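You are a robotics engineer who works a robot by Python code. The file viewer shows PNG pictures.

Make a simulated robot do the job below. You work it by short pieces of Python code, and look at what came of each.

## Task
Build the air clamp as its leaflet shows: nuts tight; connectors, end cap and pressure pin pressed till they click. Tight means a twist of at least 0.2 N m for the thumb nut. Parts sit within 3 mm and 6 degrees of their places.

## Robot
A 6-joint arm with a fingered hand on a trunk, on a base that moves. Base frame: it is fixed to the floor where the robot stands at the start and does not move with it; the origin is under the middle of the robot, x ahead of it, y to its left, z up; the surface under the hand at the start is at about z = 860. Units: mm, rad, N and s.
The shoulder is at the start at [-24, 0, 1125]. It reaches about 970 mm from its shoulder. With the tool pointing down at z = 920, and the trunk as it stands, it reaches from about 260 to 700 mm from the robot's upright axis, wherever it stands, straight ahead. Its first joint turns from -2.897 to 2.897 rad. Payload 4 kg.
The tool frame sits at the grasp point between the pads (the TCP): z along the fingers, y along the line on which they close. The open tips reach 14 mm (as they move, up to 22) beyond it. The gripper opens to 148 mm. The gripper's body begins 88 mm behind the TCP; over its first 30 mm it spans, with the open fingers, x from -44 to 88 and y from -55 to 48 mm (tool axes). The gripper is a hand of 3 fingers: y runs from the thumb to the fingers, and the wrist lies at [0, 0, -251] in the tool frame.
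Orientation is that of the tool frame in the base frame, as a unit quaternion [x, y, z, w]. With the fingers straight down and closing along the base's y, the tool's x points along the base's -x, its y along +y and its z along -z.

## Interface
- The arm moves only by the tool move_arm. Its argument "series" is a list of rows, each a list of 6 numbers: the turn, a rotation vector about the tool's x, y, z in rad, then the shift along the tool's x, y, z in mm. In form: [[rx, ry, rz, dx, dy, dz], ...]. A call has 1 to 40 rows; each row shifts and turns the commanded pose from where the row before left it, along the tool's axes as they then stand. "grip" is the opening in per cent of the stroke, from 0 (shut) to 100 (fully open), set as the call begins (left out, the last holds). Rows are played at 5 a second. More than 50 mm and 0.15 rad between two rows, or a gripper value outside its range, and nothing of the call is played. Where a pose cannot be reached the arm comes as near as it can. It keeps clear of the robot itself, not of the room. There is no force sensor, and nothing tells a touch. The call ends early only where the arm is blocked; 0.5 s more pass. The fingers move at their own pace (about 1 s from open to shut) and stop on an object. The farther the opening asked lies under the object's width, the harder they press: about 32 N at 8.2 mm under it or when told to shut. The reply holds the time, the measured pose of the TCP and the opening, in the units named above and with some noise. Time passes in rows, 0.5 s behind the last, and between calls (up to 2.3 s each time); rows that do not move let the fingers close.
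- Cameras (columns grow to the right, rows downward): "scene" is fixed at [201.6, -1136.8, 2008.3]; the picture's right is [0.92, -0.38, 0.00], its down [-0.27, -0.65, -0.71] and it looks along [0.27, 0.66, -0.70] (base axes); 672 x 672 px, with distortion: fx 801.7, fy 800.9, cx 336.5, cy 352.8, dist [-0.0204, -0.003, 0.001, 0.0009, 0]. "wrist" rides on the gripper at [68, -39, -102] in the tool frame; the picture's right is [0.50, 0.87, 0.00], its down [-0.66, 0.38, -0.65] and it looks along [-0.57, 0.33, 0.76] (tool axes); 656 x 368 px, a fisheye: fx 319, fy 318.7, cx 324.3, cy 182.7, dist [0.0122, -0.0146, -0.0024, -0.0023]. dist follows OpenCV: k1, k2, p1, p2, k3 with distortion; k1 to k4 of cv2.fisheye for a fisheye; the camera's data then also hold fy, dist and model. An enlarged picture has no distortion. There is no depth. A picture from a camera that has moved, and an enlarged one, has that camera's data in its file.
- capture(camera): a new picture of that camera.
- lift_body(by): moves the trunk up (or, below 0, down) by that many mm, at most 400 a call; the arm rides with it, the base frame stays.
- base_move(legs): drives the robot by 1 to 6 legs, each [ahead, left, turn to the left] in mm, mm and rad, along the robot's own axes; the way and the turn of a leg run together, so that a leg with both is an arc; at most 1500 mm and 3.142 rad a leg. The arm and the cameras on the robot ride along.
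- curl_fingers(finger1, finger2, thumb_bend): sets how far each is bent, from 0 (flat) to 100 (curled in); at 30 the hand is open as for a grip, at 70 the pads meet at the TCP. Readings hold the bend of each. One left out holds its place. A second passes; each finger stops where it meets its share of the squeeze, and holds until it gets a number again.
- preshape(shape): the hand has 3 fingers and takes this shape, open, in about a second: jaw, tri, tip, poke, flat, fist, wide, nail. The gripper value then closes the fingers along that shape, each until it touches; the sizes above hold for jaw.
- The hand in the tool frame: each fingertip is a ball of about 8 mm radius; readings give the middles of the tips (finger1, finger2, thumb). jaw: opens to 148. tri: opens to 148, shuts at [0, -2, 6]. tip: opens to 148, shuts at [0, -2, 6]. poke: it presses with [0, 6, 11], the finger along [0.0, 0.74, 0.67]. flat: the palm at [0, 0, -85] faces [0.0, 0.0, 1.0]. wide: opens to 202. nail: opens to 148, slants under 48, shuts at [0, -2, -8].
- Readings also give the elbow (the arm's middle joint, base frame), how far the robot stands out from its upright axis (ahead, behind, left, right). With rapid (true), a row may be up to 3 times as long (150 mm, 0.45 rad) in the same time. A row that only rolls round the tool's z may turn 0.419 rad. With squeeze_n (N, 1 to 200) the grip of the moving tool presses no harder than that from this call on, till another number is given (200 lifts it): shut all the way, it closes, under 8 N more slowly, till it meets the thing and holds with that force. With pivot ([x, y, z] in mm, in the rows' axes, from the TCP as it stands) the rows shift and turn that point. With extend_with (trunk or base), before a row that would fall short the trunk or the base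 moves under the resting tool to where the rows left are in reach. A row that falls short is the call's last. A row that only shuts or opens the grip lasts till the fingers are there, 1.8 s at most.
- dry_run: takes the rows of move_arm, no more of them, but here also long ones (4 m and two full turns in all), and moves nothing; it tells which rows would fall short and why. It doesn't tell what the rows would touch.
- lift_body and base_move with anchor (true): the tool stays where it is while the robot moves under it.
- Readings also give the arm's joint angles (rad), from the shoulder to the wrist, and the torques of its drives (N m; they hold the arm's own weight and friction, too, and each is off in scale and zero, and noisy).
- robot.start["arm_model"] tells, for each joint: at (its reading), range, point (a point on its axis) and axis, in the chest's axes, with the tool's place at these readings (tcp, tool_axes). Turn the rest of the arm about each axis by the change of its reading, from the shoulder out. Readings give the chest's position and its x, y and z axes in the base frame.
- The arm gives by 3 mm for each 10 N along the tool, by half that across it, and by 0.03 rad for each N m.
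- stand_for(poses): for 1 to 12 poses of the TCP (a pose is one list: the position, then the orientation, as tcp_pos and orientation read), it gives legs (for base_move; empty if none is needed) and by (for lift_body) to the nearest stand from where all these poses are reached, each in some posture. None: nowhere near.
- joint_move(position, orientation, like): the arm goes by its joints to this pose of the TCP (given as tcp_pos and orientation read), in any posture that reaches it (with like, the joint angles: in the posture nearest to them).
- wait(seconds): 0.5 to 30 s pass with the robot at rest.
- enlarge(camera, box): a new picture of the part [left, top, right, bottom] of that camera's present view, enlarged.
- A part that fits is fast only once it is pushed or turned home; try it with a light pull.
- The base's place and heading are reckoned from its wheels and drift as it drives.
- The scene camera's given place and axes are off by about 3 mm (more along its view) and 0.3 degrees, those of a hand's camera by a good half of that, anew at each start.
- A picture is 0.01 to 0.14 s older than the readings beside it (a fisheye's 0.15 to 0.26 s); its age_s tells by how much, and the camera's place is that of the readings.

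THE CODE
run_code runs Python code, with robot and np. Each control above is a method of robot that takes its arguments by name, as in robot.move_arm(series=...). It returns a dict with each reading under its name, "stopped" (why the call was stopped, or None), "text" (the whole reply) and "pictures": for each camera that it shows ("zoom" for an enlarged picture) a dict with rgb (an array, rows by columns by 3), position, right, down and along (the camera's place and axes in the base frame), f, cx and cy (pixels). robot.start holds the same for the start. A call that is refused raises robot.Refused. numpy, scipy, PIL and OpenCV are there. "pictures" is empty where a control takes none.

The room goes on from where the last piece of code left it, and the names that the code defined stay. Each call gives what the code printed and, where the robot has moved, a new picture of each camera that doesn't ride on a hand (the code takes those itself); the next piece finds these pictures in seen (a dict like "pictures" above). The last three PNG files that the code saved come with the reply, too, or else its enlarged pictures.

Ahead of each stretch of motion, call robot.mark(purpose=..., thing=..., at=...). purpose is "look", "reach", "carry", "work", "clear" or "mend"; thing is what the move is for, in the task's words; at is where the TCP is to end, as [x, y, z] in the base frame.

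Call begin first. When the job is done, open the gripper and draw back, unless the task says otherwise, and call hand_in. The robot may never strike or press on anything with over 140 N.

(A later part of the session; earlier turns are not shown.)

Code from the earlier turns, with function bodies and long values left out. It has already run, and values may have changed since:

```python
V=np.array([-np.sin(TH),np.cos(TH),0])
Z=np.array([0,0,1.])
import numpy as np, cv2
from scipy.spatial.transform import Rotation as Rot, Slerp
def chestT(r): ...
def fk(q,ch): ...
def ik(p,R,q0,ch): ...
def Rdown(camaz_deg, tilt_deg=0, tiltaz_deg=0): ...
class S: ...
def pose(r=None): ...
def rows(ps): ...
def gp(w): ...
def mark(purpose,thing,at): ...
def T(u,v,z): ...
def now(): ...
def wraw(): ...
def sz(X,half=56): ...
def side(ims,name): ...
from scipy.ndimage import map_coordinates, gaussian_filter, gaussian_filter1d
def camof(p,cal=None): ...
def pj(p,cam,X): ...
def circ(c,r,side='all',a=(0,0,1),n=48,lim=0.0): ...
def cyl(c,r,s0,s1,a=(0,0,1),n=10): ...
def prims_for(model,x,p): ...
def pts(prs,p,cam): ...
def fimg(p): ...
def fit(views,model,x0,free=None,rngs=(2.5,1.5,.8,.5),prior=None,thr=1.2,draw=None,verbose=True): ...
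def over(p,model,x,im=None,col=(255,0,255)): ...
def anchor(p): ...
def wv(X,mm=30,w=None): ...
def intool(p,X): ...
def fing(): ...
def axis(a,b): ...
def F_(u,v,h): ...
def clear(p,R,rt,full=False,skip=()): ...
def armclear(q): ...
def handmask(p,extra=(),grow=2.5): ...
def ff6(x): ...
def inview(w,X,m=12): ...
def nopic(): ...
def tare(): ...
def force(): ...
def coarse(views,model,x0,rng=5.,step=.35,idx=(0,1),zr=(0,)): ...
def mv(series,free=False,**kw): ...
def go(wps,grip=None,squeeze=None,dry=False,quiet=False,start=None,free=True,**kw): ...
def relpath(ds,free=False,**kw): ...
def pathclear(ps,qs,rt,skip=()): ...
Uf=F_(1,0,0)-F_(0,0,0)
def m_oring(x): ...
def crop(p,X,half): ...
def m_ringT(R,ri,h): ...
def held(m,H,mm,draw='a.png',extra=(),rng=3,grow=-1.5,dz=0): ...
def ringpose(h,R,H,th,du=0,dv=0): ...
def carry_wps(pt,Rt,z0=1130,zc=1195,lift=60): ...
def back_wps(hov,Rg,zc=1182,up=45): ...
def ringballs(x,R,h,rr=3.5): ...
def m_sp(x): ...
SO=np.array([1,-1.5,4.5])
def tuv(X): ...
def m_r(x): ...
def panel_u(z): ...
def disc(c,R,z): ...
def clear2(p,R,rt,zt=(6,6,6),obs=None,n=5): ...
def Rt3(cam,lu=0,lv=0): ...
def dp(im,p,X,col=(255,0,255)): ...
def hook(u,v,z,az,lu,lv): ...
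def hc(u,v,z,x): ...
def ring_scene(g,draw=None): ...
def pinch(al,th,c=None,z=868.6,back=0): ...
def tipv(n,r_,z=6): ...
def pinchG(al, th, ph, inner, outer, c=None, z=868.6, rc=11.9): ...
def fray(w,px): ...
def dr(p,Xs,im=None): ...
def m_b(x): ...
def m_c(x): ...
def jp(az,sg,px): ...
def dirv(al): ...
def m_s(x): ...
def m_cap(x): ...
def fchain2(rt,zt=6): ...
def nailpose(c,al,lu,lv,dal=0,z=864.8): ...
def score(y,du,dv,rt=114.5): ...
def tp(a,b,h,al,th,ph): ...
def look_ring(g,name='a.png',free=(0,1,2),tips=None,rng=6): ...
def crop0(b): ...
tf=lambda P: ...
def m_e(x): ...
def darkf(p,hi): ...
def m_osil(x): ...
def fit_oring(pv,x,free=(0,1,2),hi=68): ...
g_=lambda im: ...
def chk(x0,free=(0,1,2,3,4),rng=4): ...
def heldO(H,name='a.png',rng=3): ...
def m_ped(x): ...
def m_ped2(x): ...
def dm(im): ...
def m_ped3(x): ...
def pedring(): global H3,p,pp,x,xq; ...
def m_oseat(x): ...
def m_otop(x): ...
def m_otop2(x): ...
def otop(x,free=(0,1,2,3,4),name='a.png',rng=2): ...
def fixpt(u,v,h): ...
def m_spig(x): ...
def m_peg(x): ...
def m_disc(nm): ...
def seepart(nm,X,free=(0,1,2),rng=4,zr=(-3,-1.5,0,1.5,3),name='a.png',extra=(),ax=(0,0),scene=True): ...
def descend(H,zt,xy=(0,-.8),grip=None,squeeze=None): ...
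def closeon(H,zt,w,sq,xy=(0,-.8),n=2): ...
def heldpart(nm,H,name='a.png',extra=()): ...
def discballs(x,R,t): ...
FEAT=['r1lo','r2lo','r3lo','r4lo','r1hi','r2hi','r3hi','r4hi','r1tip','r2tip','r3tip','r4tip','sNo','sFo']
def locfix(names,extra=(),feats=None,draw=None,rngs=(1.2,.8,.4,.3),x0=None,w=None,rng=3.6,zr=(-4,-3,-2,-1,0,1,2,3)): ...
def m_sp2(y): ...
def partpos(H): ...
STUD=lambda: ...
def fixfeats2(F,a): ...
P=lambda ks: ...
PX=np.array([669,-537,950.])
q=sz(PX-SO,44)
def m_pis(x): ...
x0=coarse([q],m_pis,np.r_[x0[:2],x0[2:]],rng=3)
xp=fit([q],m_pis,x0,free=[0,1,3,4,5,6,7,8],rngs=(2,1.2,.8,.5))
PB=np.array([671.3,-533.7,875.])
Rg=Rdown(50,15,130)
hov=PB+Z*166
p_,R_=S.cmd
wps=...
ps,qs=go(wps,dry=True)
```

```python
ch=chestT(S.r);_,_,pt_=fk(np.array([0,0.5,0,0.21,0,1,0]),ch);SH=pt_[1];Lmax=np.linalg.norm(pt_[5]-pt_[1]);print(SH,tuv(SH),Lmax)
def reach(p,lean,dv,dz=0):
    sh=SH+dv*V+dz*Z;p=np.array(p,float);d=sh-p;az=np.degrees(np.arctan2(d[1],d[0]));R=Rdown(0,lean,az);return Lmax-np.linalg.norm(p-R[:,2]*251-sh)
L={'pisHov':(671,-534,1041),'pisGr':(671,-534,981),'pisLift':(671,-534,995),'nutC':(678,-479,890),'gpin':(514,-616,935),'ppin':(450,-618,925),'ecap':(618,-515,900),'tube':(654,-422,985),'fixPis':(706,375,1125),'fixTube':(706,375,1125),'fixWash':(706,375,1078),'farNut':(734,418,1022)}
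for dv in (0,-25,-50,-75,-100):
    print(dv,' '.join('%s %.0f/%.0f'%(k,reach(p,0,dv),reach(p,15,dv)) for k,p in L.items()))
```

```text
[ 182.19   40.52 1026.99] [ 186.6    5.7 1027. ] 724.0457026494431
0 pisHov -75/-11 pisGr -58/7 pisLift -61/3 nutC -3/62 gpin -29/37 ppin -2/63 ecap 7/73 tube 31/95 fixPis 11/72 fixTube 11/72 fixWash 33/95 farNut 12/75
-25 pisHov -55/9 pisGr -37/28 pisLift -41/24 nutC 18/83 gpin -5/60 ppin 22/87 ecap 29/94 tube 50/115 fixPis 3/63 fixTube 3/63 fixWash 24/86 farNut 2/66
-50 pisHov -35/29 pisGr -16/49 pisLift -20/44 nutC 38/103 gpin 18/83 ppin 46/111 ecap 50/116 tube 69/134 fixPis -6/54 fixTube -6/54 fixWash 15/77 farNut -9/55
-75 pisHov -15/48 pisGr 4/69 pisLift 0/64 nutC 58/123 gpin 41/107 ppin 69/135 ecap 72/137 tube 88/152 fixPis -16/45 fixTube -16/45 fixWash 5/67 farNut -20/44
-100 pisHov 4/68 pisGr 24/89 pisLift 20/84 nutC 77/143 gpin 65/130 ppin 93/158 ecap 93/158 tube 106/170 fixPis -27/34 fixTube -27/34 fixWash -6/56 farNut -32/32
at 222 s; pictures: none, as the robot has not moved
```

```python
Rh=Rdown(70,22,130);Rg=Rdown(70,16.5,130)
def tcp_for(X,R,zt=6): return np.asarray(X,float)-R[:,2]*zt
hov=tcp_for(PB+Z*158,Rh);pg=tcp_for(PB+Z*85,Rg)
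wps=[(np.r_[p_[:2],1045],R_),(np.r_[p_[:2],1100]-Uf*40,R_),(T(610,60,1182),Rdown(115)),(T(548,-320,1185),Rdown(90,7,130)),(T(540,-560,1100),Rdown(75,18,130)),(hov,Rh)]
ps,qs=go(wps,dry=True);pathclear(ps,qs,30);print(qs[-6:,3].round(2),[tuv(a).round().tolist() for a,B in ps[-4:]])
ps2,qs2=go([(pg,Rg),(pg+Z*14,Rg)],dry=True,start=(hov,Rh),step=20,acc=10);print(qs2[:,3].round(2))
```

```text
ik err 0.0 margins [1.75, 1.27, 0.67, 2.67, 0.45, 2.54] end [1.12, 0.79, 0.0, 0.71, 0.19, 1.18, -0.06] rows 28
every row is in reach
min clear (1.1, 'r4', 'f2') at row 0 of 28 | leaflet 43.2 at 12
[1.17 1.09 0.99 0.89 0.78 0.71] [[543.0, -569.0, 1092.0], [549.0, -605.0, 1068.0], [555.0, -634.0, 1048.0], [558.0, -648.0, 1039.0]]
ik err 0.0 margins [1.75, 1.16, 0.6, 2.67, 0.77, 2.94] end [1.1, 0.9, 0.0, 0.63, 0.18, 1.24, -0.05] rows 6
every row is in reach
[0.71 0.71 0.71 0.7  0.69 0.66 0.63]
at 222 s; pictures: scene
```

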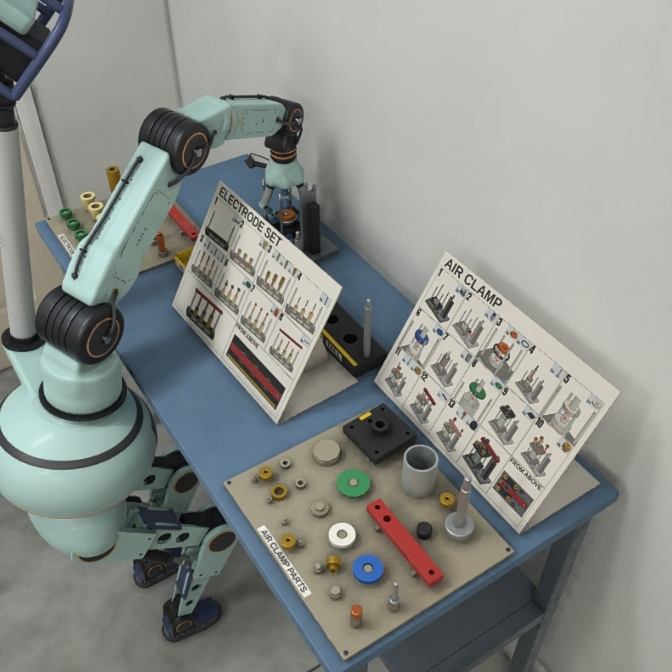

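```python
mark('reach','piston rod',hov)
go(wps,grip=gp(44));now();tare()
def m_pisA(x):
    c=x[:3];a=axis(x[3],x[4])
    return [circ(c,24.2,'near',a,n=70,lim=.3),circ(c+a*13.9,23.2,'far',a,n=50,lim=.1),cyl(c,24.2,2,11,a,n=3),cyl(c,8,25,107,a,n=24),cyl(c,6,118,136,a,n=10),circ(c+a*140.4,4.9,'all',a,n=24)]
def seepis(x0,free=(0,1,2),rng=4,zr=(-3,-1.5,0,1.5,3),name='a.png',hs=(10,75,125),extra=()):
    a=axis(x0[3],x0[4]);w=wraw()
    vs=[handmask(wv(x0[:3]+a*h,mm=36 if h<30 else 30,w=w),extra,grow=0) for h in hs if inview(w,x0[:3]+a*h)]
    x=coarse(vs,m_pisA,x0,rng=rng,step=.35,zr=zr);x=fit(vs,m_pisA,x,free=free,rngs=(1.2,.8,.5,.3))
    p=vs[0];H=(intool(p,x[:3]),p['Rt'].T@axis(x[3],x[4]));print('in tool',H[0],H[1].round(3).tolist(),'t',S.r['time'])
    side([cv2.resize(g_(over(v,m_pisA,x)),(480,480)) for v in vs],name);nopic();return H,vs,x
H,vs,x=seepis(np.r_[PB,0,0])
```

```text
at [ 671.6 -533.2 1036.3] err [ 1.7 -1.2 -2.3] rot err [-1.0, -0.0, 2.0] cmd err [ 0.1 -0.1 -0.1] w 45.6 t 227.7
fit [667.91, -537.75, 876.64, 0.0, 0.0] sd [0.01, 0.05, 0.11] n 242 / 474 inl 239 med 0.066
in tool [ -4.56 -58.   148.57] [-0.003, 0.376, -0.927] t 228.2
at 228 s; pictures: scene, a.png, n.png
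```

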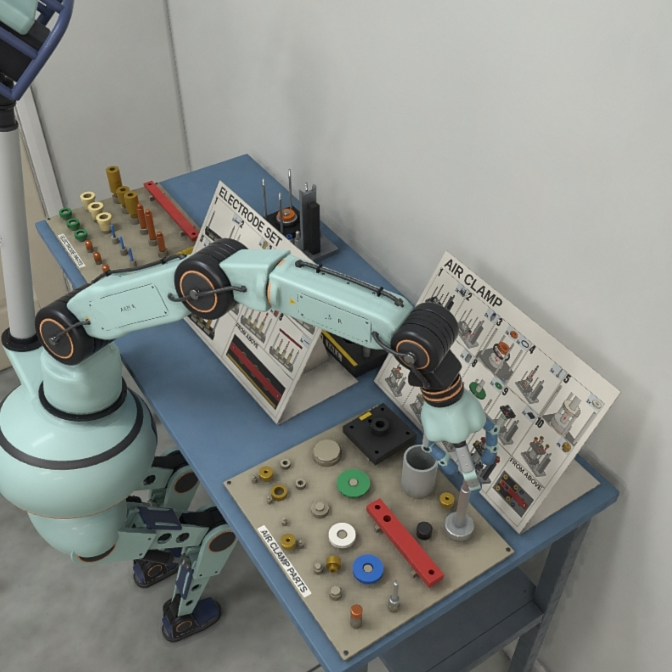

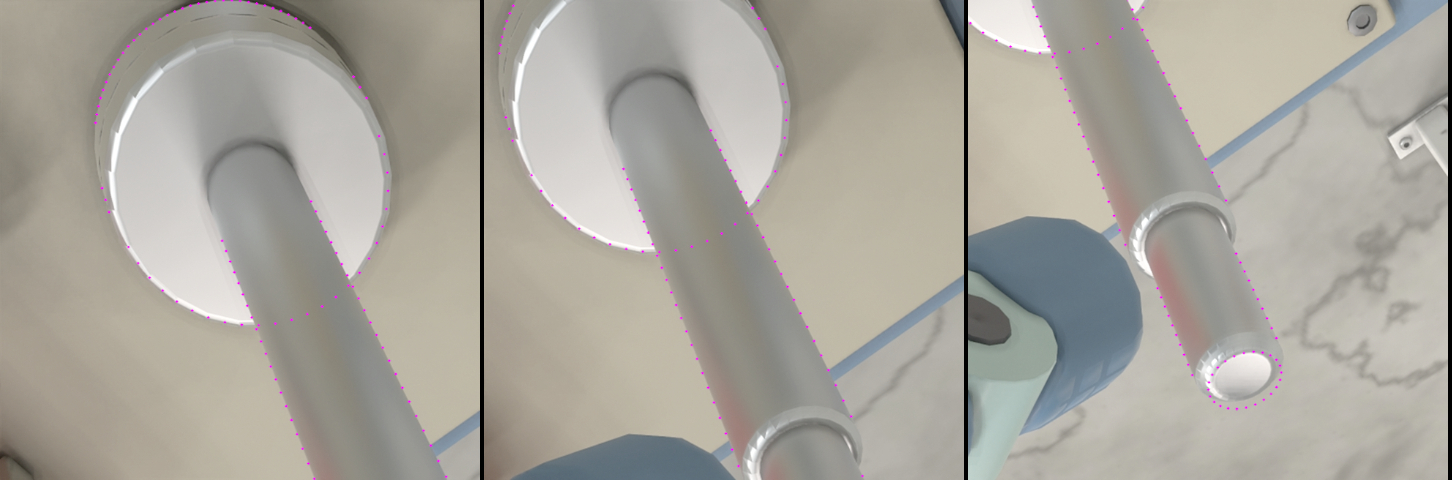

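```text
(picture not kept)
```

```python
def m_pisB(x):
    c=x[:3];a=axis(x[3],x[4]);zd,zs,zt,rt_,zc=x[5:10]
    return [circ(c,24.2,'near',a,n=70,lim=.3),circ(c+a*zc,24.2,'far',a,n=50,lim=.1),cyl(c,24.2,2,11,a,n=3),cyl(c,8,25,107,a,n=24),cyl(c,6,118,135,a,n=10),circ(c+a*zt,rt_,'all',a,n=24),circ(c+a*zd,8,'near',a,n=24),circ(c+a*zs,6,'near',a,n=24)]
xb=fit(vs,m_pisB,np.r_[x[:5],14,110.5,138.8,4.8,12.8],free=[0,1,2,5,6,7,8,9],rngs=(1,.6,.4,.3))
side([cv2.resize(g_(over(v,m_pisB,xb)),(480,480)) for v in vs],'a.png');nopic()
```

```text
fit [667.89, -538.58, 873.98, 0.0, 0.0, 15.8, 111.7, 141.08, 4.71, 12.94] sd [0.01, 0.07, 0.22, 0.09, 0.14, 0.16, 0.02, 0.12] n 306 / 546 inl 276 med 0.036
at 228 s; pictures: a.png, n.png
```

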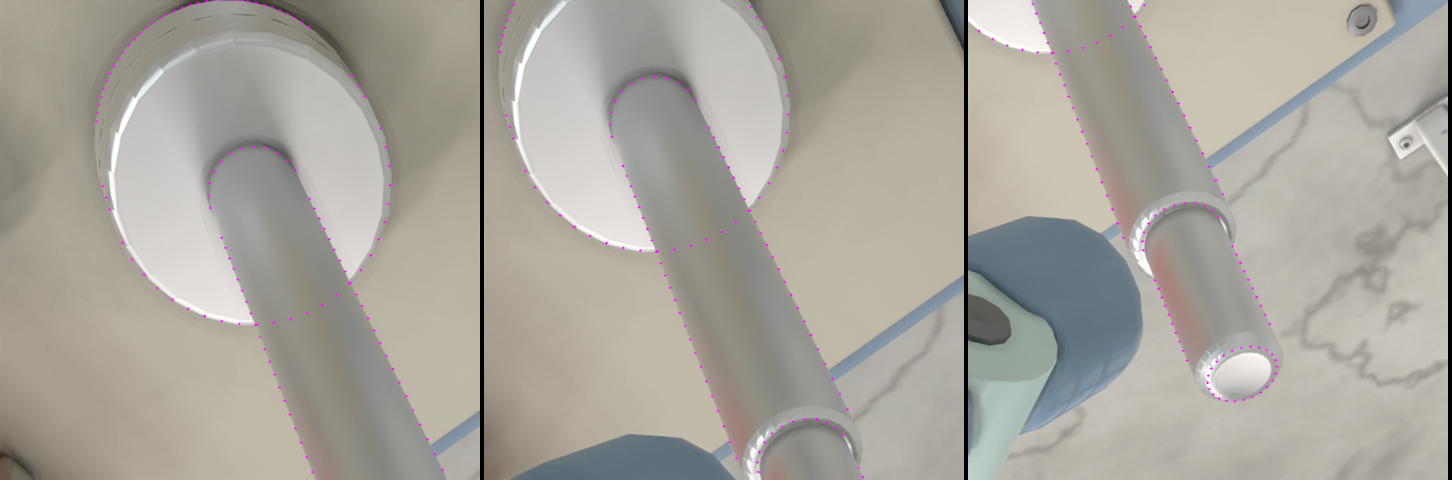

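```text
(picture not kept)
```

```python
PBm=np.array([667.9,-538.3,874.8]);off=S.cmd[0]-pose()[0]
pg=tcp_for(PBm+Z*85,Rg)+off;mid=tcp_for(PBm+Z*135,Rdown(70,20.5,130))+off
mark('reach','piston rod',pg)
go([(mid,Rdown(70,20.5,130)),(pg,Rg)],step=24,acc=10,blend=10,free=False);now();force()
def m_pisA(x):
    c=x[:3];a=axis(x[3],x[4])
    return [circ(c,24.2,'near',a,n=70,lim=.3),circ(c+a*12.9,24.2,'far',a,n=50,lim=.1),cyl(c,24.2,2,11,a,n=3),cyl(c,8,25,107,a,n=24),cyl(c,6,118,135,a,n=10),circ(c+a*140.5,4.6,'all',a,n=24),circ(c+a*111.2,6,'near',a,n=24)]
H,vs,x=seepis(np.r_[PBm,0,0],rng=3)
print('rod at tips',H[0]+H[1]*(6-H[0][2])/H[1][2])
```

```text
at [ 664.7 -536.5  968.1] err [-1.7 -0.3  0.2] rot err [-0.0, -0.0, 3.0] cmd err [0. 0. 0.] w 45.6 t 229.5
force on hand [ 0.9 -0.9 -1.9] moment [-0.06  0.01  0.05]
fit [667.26, -538.69, 875.01, 0.0, 0.0] sd [0.01, 0.02, 0.04] n 203 / 510 inl 192 med 0.050
in tool [  0.7  -23.55  90.33] [-0.002, 0.287, -0.958] t 230.0
rod at tips [0.54 1.68 6.  ]
at 230 s; pictures: scene, a.png, n.png
```

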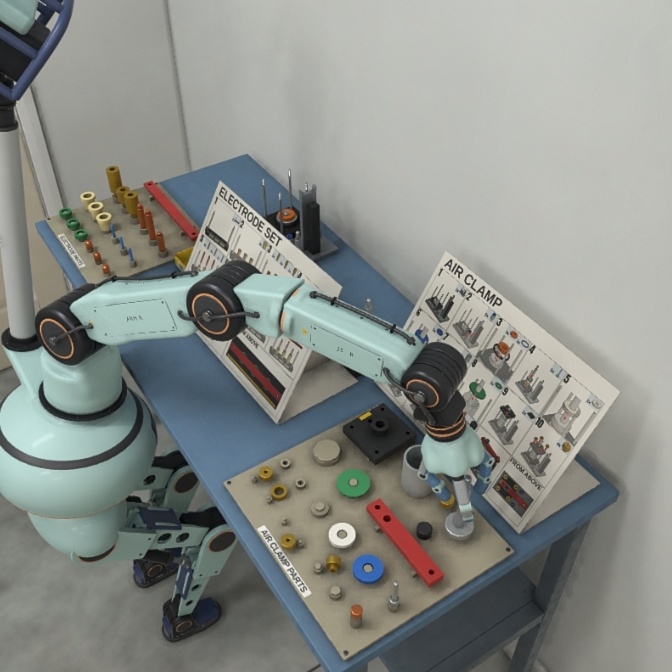

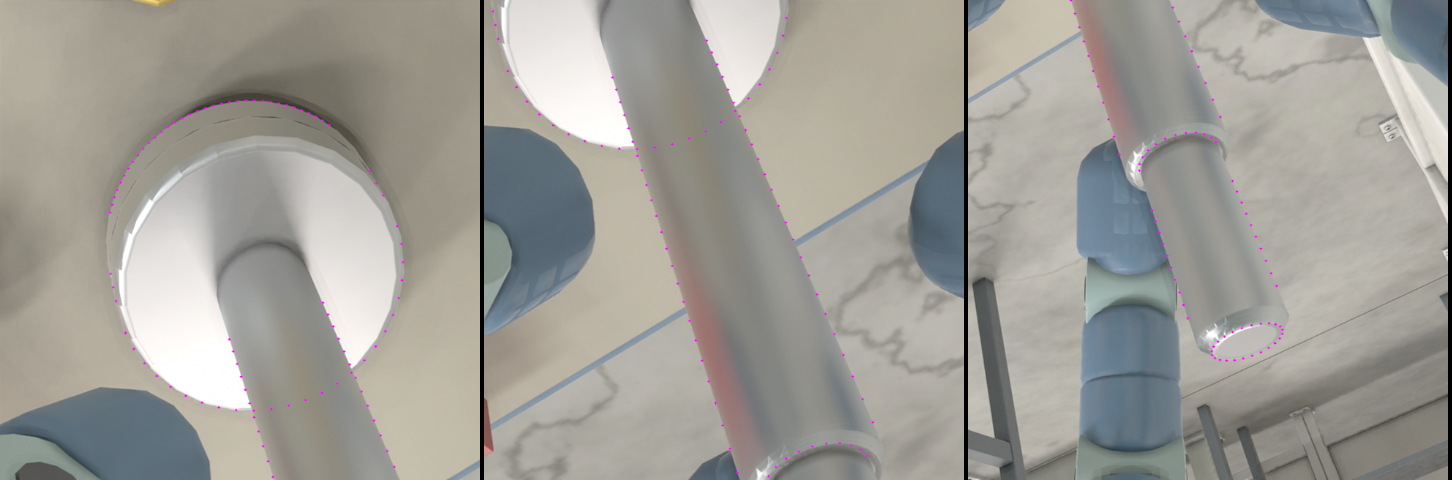

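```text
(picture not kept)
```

```python
mv([[0,0,0,.5,2.0,.5],[0]*6,[0]*6,[0]*6,[0]*6],grip=gp(8),squeeze_n=14);fing();force()
H,vs,x=seepis(x,rng=2,free=range(5))
print('rod at tips',H[0]+H[1]*(6-H[0][2])/H[1][2])
```

```text
tips [[10.8, 6.8, 3.2], [-10.7, 5.6, 2.7], [0.1, -14.7, 4.4]] centre [ 0.5 -1.5  3.4] r 13.2 w 21.2 [68.0, 69.0, 64.0]
force on hand [ 0.6 -0.1 -5.3] moment [-0.23 -0.02 -0.05]
fit [668.94, -540.02, 874.51, -3.61, -8.01] sd [0.01, 0.02, 0.06, 0.17, 0.92] n 154 / 510 inl 137 med 0.032
in tool [ -0.47 -24.7   89.04] [-0.008, 0.289, -0.957] t 232.1
rod at tips [-1.18  0.34  6.  ]
at 232 s; pictures: scene, a.png, n.png
```

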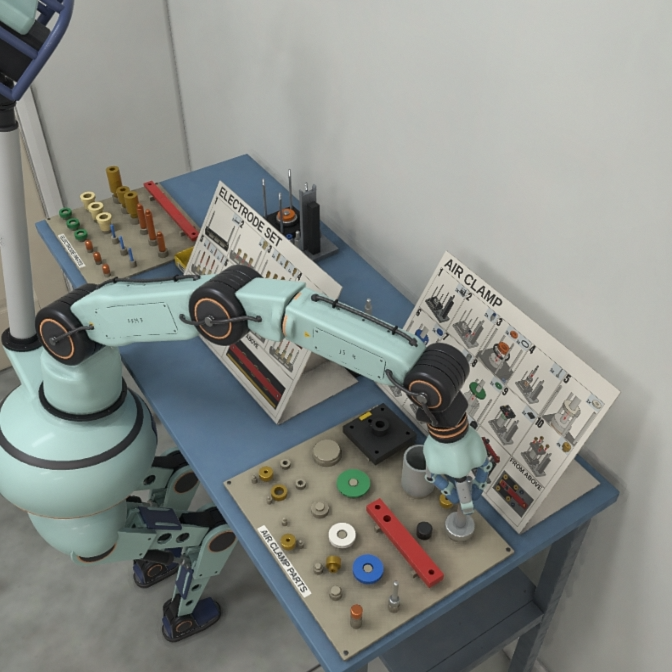

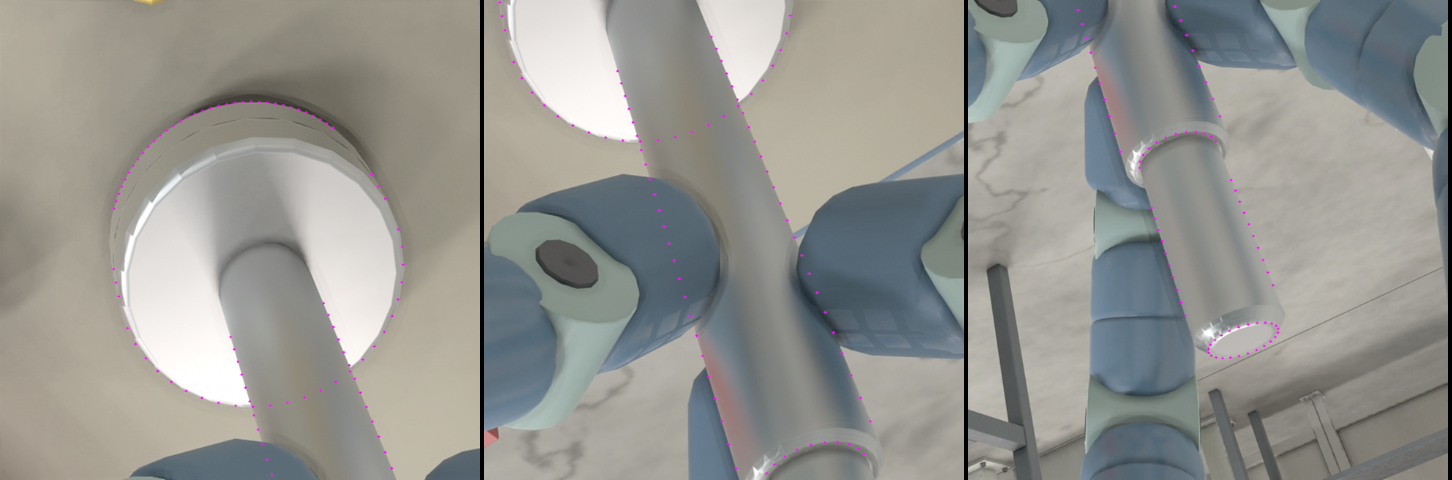

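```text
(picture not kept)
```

```python
mark('carry','piston rod',S.cmd[0]+Z*40)
dr_=np.array([np.cos(np.radians(130)),np.sin(np.radians(130)),0])
relpath([Z*4,Z*7,Z*8+dr_*1,Z*10+dr_*6,Z*8+dr_*6,[0,0,0],[0,0,0]],free=False);fing();force()
def heldpis(H,**kw):
    w_=anchor(wraw());a_=w_['Rt']@H[1];return seepis(np.r_[w_['tcp']+w_['Rt']@H[0],a_[0]/a_[2]*1000,a_[1]/a_[2]*1000],free=range(5),**kw)
H,vs,x=heldpis(H,rng=4)
```

```text
at [659.0, -527.9, 1004.2] w 20.7 t 233.6
tips [[10.8, 5.9, 2.5], [-10.3, 6.2, 3.0], [-0.5, -16.3, 3.6]] centre [ 0.1 -2.6  3. ] r 13.7 w 20.7 [68.0, 69.0, 64.0]
force on hand [ 0.2 -0.7 -3.6] moment [-0.06 -0.14  0.15]
fit [662.63, -533.47, 910.87, -9.24, 19.91] sd [0.04, 0.06, 0.13, 1.06, 1.83] n 78 / 510 inl 58 med 0.068
in tool [ -0.76 -20.49  91.29] [0.005, 0.267, -0.964] t 233.6
at 234 s; pictures: scene, a.png, n.png
```

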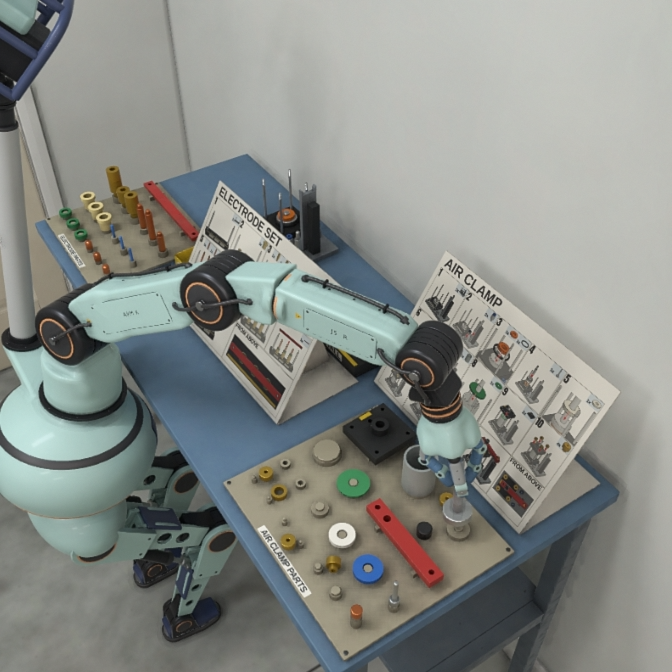

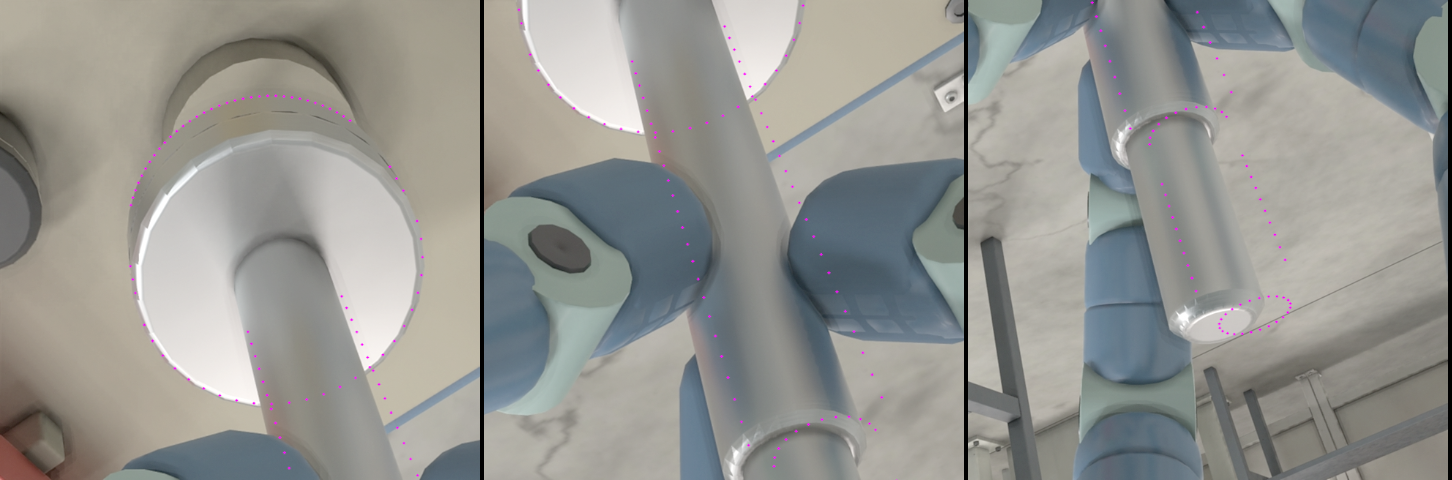

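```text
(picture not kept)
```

```python
def escore(vs,model,x):
    sc=0
    for p in vs:
        if '_g' not in p:
            im=fimg(p);p['_g']=(gaussian_filter(im,(2.5,2.5,0),order=(0,1,0))*2.5,gaussian_filter(im,(2.5,2.5,0),order=(1,0,0))*2.5)
        gx,gy=p['_g'];cam=camof(p);X,Tn=pts(prims_for(model,x,p),p,cam);q=pj(p,cam,X);t=pj(p,cam,X+Tn*.1)-q;t/=np.linalg.norm(t,axis=1)[:,None]+1e-9
        Q=np.round(q).astype(int);H_,W_=gx.shape[:2];ok=(Q[:,0]>=0)&(Q[:,0]<W_)&(Q[:,1]>=0)&(Q[:,1]<H_);a,b=np.clip(Q[:,0],0,W_-1),np.clip(Q[:,1],0,H_-1)
        if 'mask' in p: ok&=~p['mask'][b,a]
        gn=np.linalg.norm(-gx[b,a]*t[:,1,None]+gy[b,a]*t[:,0,None],axis=-1);gt=np.linalg.norm(gx[b,a]*t[:,0,None]+gy[b,a]*t[:,1,None],axis=-1)
        sc+=(np.tanh(np.maximum(gn-1.5*gt,0)/5)*ok).sum()
    return sc
def tiltsearch(vs,model,x0,L,rng=90,step=6):
    g=x0[:3]+axis(x0[3],x0[4])*L;best=(-1,None)
    for a in np.arange(-rng,rng+1,step):
        for b in np.arange(-rng,rng+1,step):
            x=np.array(x0,float);x[3]+=a;x[4]+=b;x[:3]=g-axis(x[3],x[4])*L;s=escore(vs,model,x)
            if s>best[0]: best=(s,x)
    return best[1]
def heldlong(H,model,L,hs,mms,name='a.png',rng=80,extra=()):
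    w=wraw();w_=anchor(dict(w));a_=w_['Rt']@H[1];x0=np.r_[w_['tcp']+w_['Rt']@H[0],a_[0]/a_[2]*1000,a_[1]/a_[2]*1000]
    vs=[handmask(wv(x0[:3]+a_*h,mm=m_,w=w),extra,grow=0) for h,m_ in zip(hs,mms) if inview(w,x0[:3]+a_*h)]
    if rng: x0=tiltsearch(vs,model,x0,L,rng=rng)
    x0=coarse(vs,model,x0,rng=1.5,step=.3,zr=(-2,-1,0,1,2));x=fit(vs,model,x0,rngs=(1.5,1,.6,.4,.3))
    p=vs[0];H=(intool(p,x[:3]),p['Rt'].T@axis(x[3],x[4]));print('in tool',H[0],H[1].round(3).tolist(),'t',S.r['time'])
    if name: side([cv2.resize(g_(over(v,model,x)),(480,480)) for v in vs],name)
    nopic();return H,vs,x
Hp=(np.array([-0.47,-24.7,89.04]),np.array([-0.008,0.289,-0.957]))
H,vs,x=heldlong(Hp,m_pisA,87,(10,75,125),(36,30,30))
```

```text
fit [662.86, -533.25, 911.79, -41.31, 36.41] sd [0.01, 0.03, 0.08, 0.22, 1.12] n 140 / 510 inl 124 med 0.039
in tool [ -0.43 -20.24  90.4 ] [-0.009, 0.235, -0.972] t 233.6
at 234 s; pictures: a.png, n.png
```

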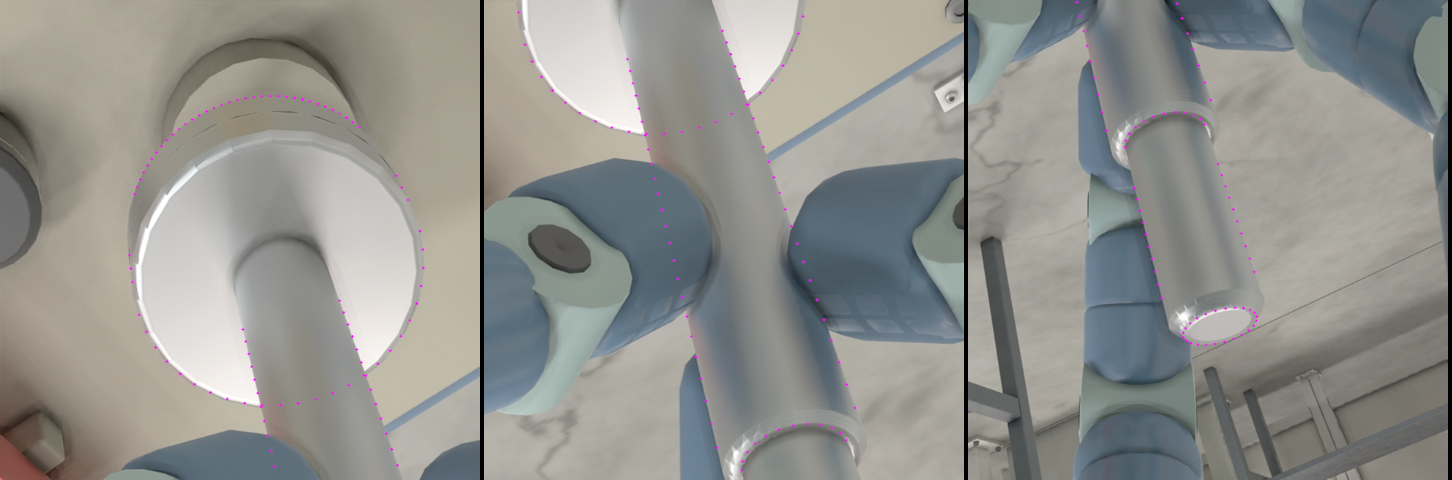

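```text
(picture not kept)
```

```python
def Rheld(H,cam):
    R=Rdown(cam);a=R@H[1];a=a*np.sign(a[2]);v=np.cross(a,Z);R=Rot.from_rotvec(v/(np.linalg.norm(v)+1e-12)*np.arcsin(np.linalg.norm(v))).as_matrix()@R
    return R
def hp(B,H,cam): R=Rheld(H,cam);return (np.asarray(B,float)-R@H[0],R)
wps=[hp(T(535,-595,972),H,72),hp(T(575,-430,1050),H,85),hp(T(645,-250,1078),H,105),hp(T(655,30,1078),H,135),hp(T(715,185,1062),H,150),hp(F_(0,0,126),H,152)]
ps,qs=go(wps,dry=True,step=42,acc=10);pathclear(ps,qs,15);print(qs[:,3].round(2))
print([tuv(a+B@H[0]).round().tolist() for a,B in ps[::2]])
for h in (126,60,24,17.5):
    a,B=hp(F_(0,0,h),H,152);q,e=ik(a,B,qs[-1],chestT(S.r));print(h,clear(a,B,15,True)[:2],clear(a,B,26,True)[:2],armclear(q))
```

```text
ik err 0.0 margins [1.75, 1.21, 0.63, 2.68, 0.69, 2.83] end [-0.45, 0.33, 0.0, 1.12, -0.11, 1.28, 0.07] rows 27
every row is in reach
min clear (77.9, 'wall', 'fing') at row 27 of 27 | leaflet 30.6 at 11
[0.67 0.69 0.73 0.78 0.88 1.   1.09 1.16 1.22 1.28 1.32 1.35 1.37 1.41 1.46 1.51 1.54 1.57 1.58 1.57 1.54 1.49 1.42 1.33 1.25 1.19 1.15 1.12]
[[552.0, -648.0, 913.0], [546.0, -628.0, 935.0], [540.0, -576.0, 980.0], [557.0, -503.0, 1015.0], [576.0, -429.0, 1047.0], [605.0, -353.0, 1062.0], [635.0, -276.0, 1074.0], [647.0, -195.0, 1078.0], [650.0, -112.0, 1078.0], [653.0, -28.0, 1078.0], [664.0, 53.0, 1076.0], [694.0, 131.0, 1068.0], [729.0, 199.0, 1049.0], [758.0, 230.0, 1025.0]]
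126 [(77.9, 'wall', 'fing'), (85.6, 'wall', 'palm')] [(72.9, 'wall', 'fing'), (85.6, 'wall', 'palm')] 151.1
60 [(42.5, 'r3', 'th'), (45.4, 'r4', 'f2')] [(35.1, 'r3', 'th'), (40.2, 'r4', 'f2')] 127.4
24 [(19.6, 'r3', 'th'), (24.3, 'r4', 'f2')] [(15.1, 'r3', 'th'), (15.7, 'r4', 'f2')] 104.7
17.5 [(16.5, 'r3', 'th'), (21.2, 'r4', 'f2')] [(12.7, 'r3', 'th'), (13.0, 'r4', 'f2')] 100.5
at 234 s; pictures: scene
```

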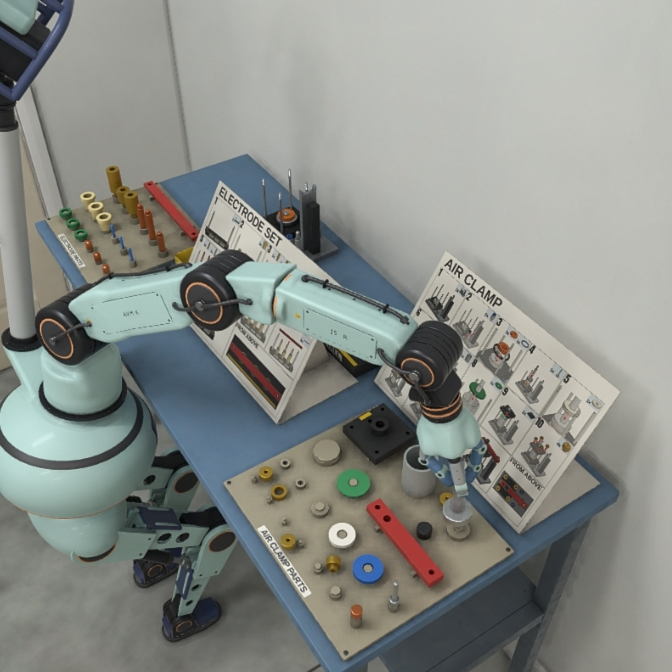

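```python
mark('carry','piston rod',wps[-1][0])
go(wps,step=42,acc=10);now();fing();tare()
H,vs,x=heldlong(H,m_pisA,87,(10,75,125),(36,30,30))
def pisballs(x):
    a=axis(x[3],x[4]);return [(x[:3]+a*h,9.5) for h in range(14,141,4)]+ringballs(np.r_[x[:3]+a*14,x[3:5]],17.5,14,rr=10)
xl=locfix(FEAT,extra=pisballs(x),draw='b.png');print(x[:3]-xl[:3],x[3:],xl[4:])
```

```text
at [ 703.2  373.2 1111.8] err [-1.3 -1.7 -0.3] rot err [-2.0, -3.0, -0.0] cmd err [-0.  -0.  -0.1] w 21.0 t 239.4
tips [[11.8, 5.9, 2.6], [-10.1, 5.5, 1.7], [-0.2, -14.4, 4.1]] centre [ 1.  -1.4  2.8] r 13.1 w 21.0 [68.0, 69.0, 64.0]
fit [710.5, 375.96, 1020.47, -78.61, -34.09] sd [0.02, 0.01, 0.04, 1.05, 0.28] n 138 / 510 inl 133 med 0.027
in tool [ -0.26 -13.8   90.94] [0.003, 0.153, -0.988] t 239.9
fit [707.04, 375.52, 894.24, 12.16, 1.5, 1.34] sd [0.01, 0.01, 0.03, 0.01, 0.14, 0.13] n 212 / 310 inl 200 med 0.034
[('r2lo', 24), ('r3lo', 24), ('r2hi', 19), ('r3hi', 12), ('r2tip', 33), ('r3tip', 36), ('r4tip', 7), ('sNo', 30), ('sFo', 21)]
[  3.46   0.43 126.24] [-78.61 -34.09] [1.5  1.34]
at 240 s; pictures: scene, a.png, b.png, n.png
```

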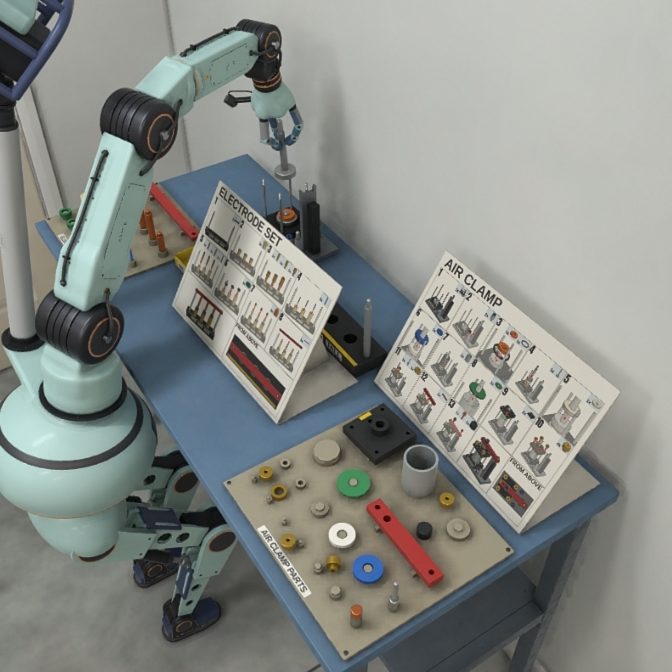

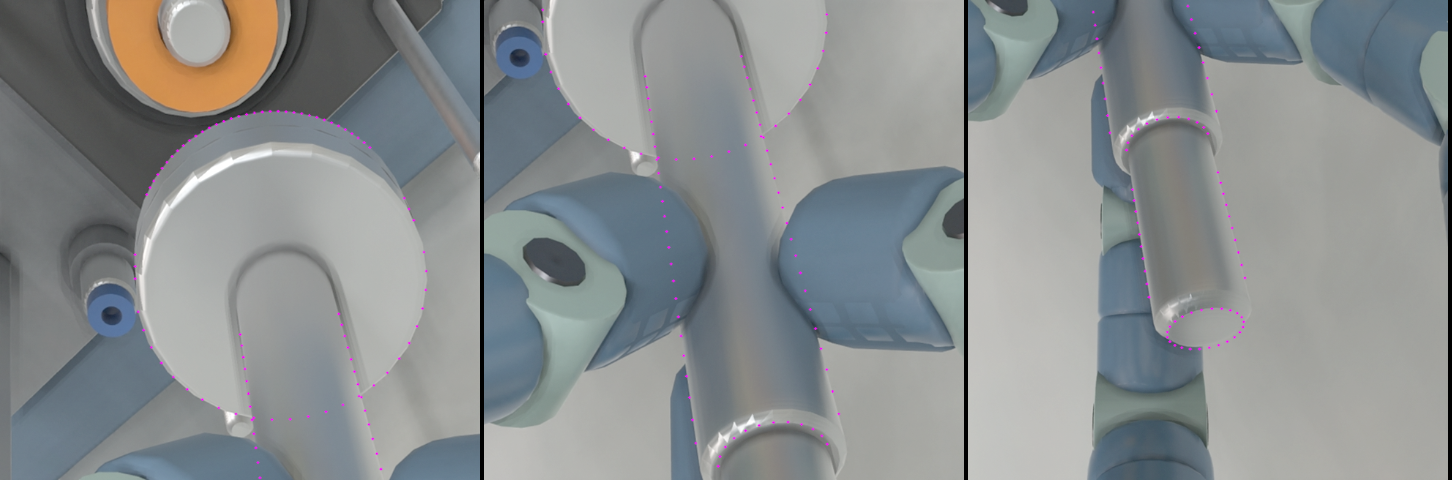

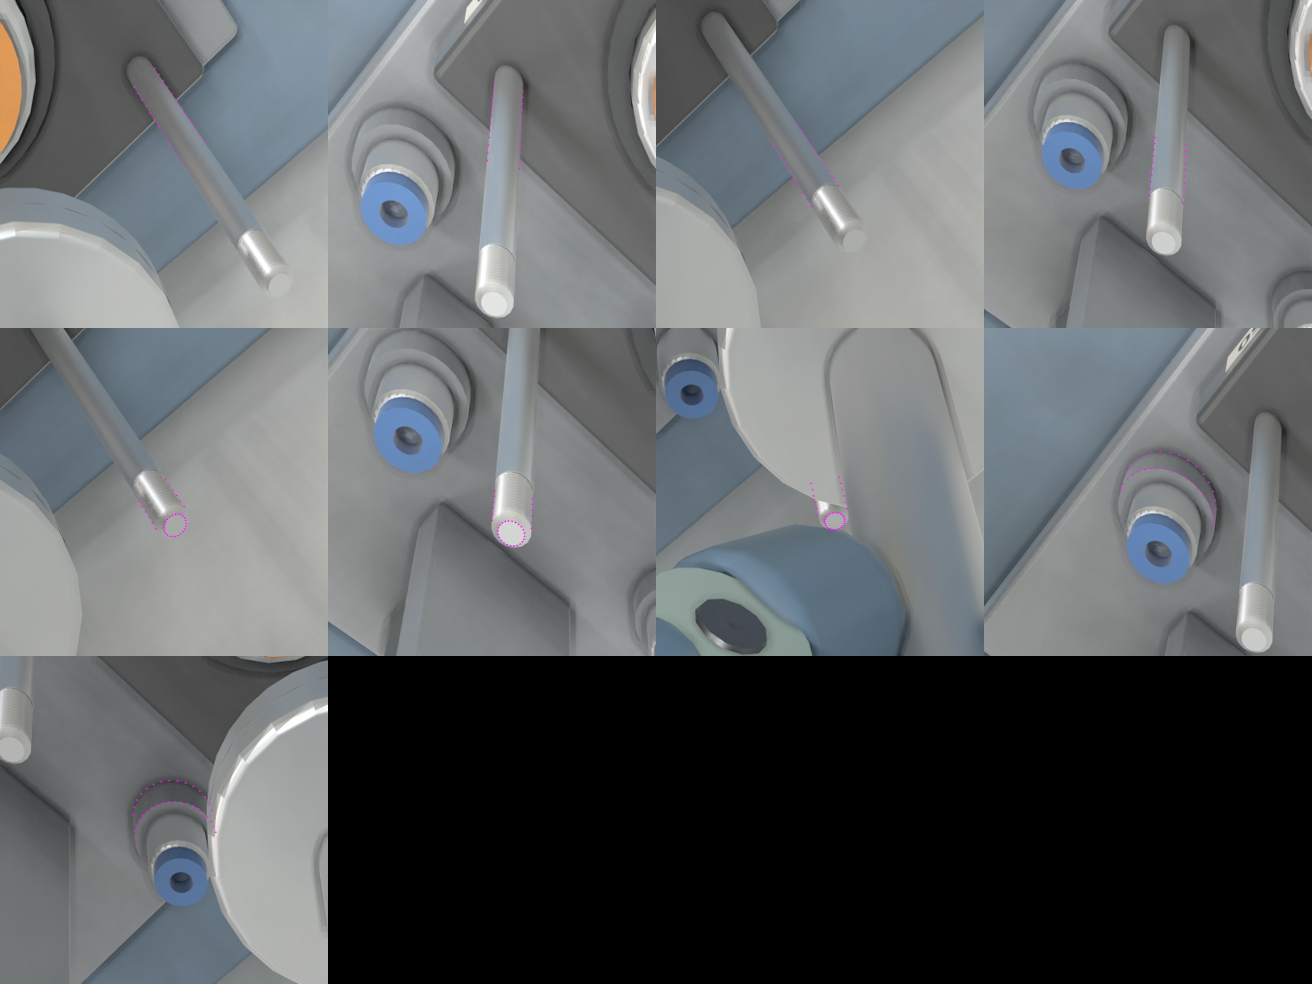

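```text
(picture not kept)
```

```python
def corr(x,H,tgt,up=None):
    # commanded pose that takes the held part from its measured pose x to the point tgt, axis upright
    a=axis(x[3],x[4]);up=ff6(xl)[1] if up is None else up;v=np.cross(a,up);E=Rot.from_rotvec(v).as_matrix()
    p_,R_=S.cmd;Rn=E@R_;return p_+R_@H[0]+(tgt-x[:3])-Rn@H[0],Rn
pn,Rn=corr(x,H,fixpt(0,0,29))
mark('carry','piston rod',pn-Z*11)
go([(pn+Z*62,Rn),(pn,Rn)],step=26,acc=10,blend=20,free=False);now();force()
H,vs,x=heldlong(H,m_pisA,87,(10,75,125),(36,30,30),rng=42)
xl=locfix(FEAT,extra=pisballs(x),draw='b.png',x0=xl);print(x[:3]-xl[:3],x[3:],xl[4:])
```

```text
at [ 710.6  377.  1017. ] err [ 2.2 -0.4  1.9] rot err [2.0, 2.0, -3.0] cmd err [0. 0. 0.] w 21.0 t 241.5
force on hand [ 1.2  1.  -1.2] moment [-0.15  0.07  0.01]
fit [711.64, 377.72, 925.31, -11.11, -7.01] sd [0.02, 0.01, 0.05, 0.71, 0.23] n 136 / 510 inl 135 med 0.029
in tool [ -0.63 -12.85  91.19] [0.009, 0.14, -0.99] t 242.0
fit [708.72, 375.46, 894.28, 12.24, 1.25, -0.77] sd [0.01, 0.01, 0.05, 0.01, 0.2, 0.18] n 170 / 346 inl 164 med 0.031
[('r2lo', 24), ('r3lo', 24), ('r4lo', 1), ('r2hi', 17), ('r3hi', 20), ('r4hi', 1), ('r1tip', 26), ('r2tip', 2), ('r3tip', 7), ('sNo', 34), ('sFo', 8)]
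[ 2.92  2.26 31.03] [-11.11  -7.01] [ 1.25 -0.77]
at 242 s; pictures: scene, a.png, b.png, n.png
```

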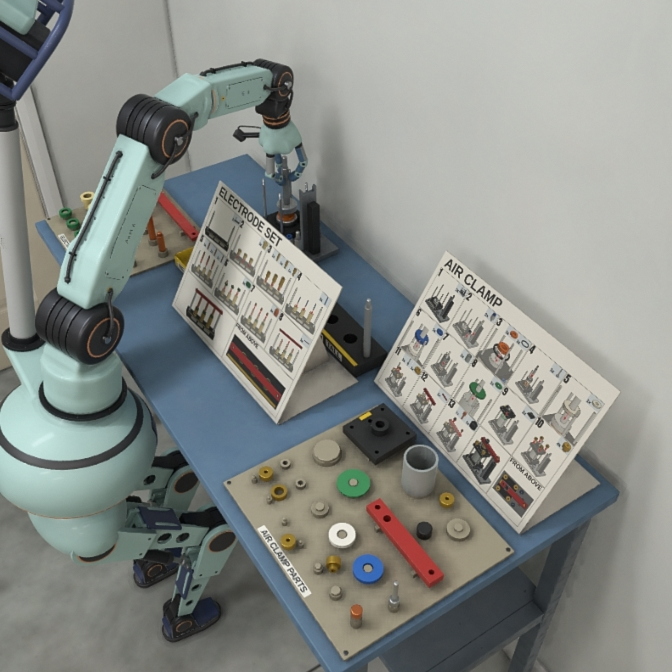

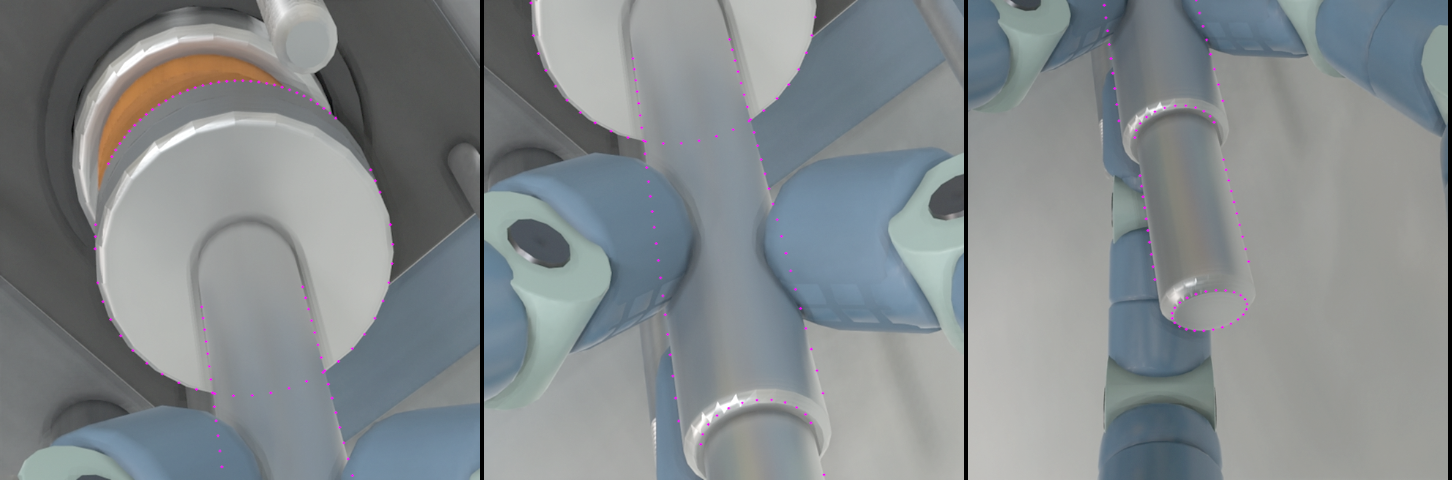

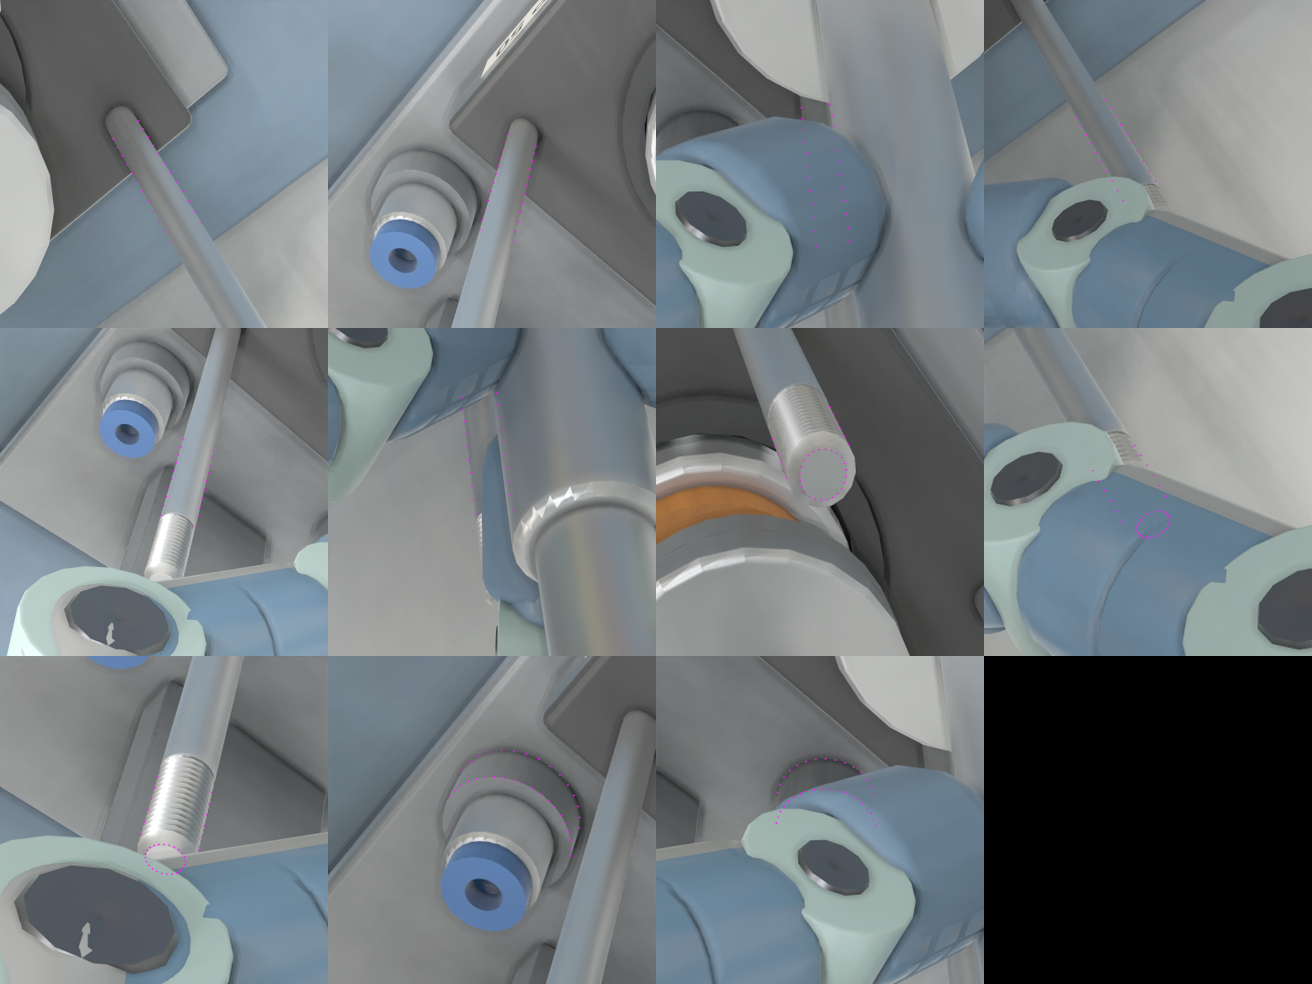

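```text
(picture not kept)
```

```python
def gocorr(x,H,tgt,fr=((.6,.3),(.4,.4),(0,.3)),settle=2,**kw):
    pn,Rn=corr(x,H,tgt);p_,R_=S.cmd;c0=p_+R_@H[0];c1=pn+Rn@H[0];sl=Slerp([0,1],Rot.from_matrix([R_,Rn]));ps=[(p_,R_)];a=b=0
    for da,db in fr:
        a=min(a+da,1);b+=db;R=sl(a).as_matrix();ps.append((c0+(c1-c0)*[a,a,b]-R@H[0],R))
    r=mv(rows(ps)+[[0]*6]*settle,**kw);print('at',r['tcp_pos'],'t',r['time']);return r
gocorr(x,H,fixpt(0,0,24.5))
H,vs,x=heldlong(H,m_pisA,87,(10,75,125),(36,30,30),rng=18)
xl=locfix(FEAT,extra=pisballs(x),x0=xl);print(x[:3]-xl[:3],x[3:],xl[4:]);force()
```

```text
at [707.1, 375.4, 1010.0] t 243.1
fit [707.01, 375.47, 918.05, -1.91, 1.71] sd [0.04, 0.02, 0.08, 1.11, 0.37] n 131 / 510 inl 124 med 0.044
in tool [ -0.61 -12.68  91.07] [0.01, 0.137, -0.991] t 243.1
fit [708.66, 375.9, 894.07, 12.13, 1.32, -0.29] sd [0.01, 0.01, 0.04, 0.01, 0.13, 0.16] n 159 / 366 inl 153 med 0.023
[('r2lo', 24), ('r3lo', 23), ('r1hi', 20), ('r2hi', 13), ('r3hi', 18), ('r1tip', 22), ('sNo', 33)]
[-1.65 -0.42 23.98] [-1.91  1.71] [ 1.32 -0.29]
force on hand [ 1.2  0.5 -1.7] moment [0.03 0.01 0.04]
at 243 s; pictures: scene, a.png, n.png
```

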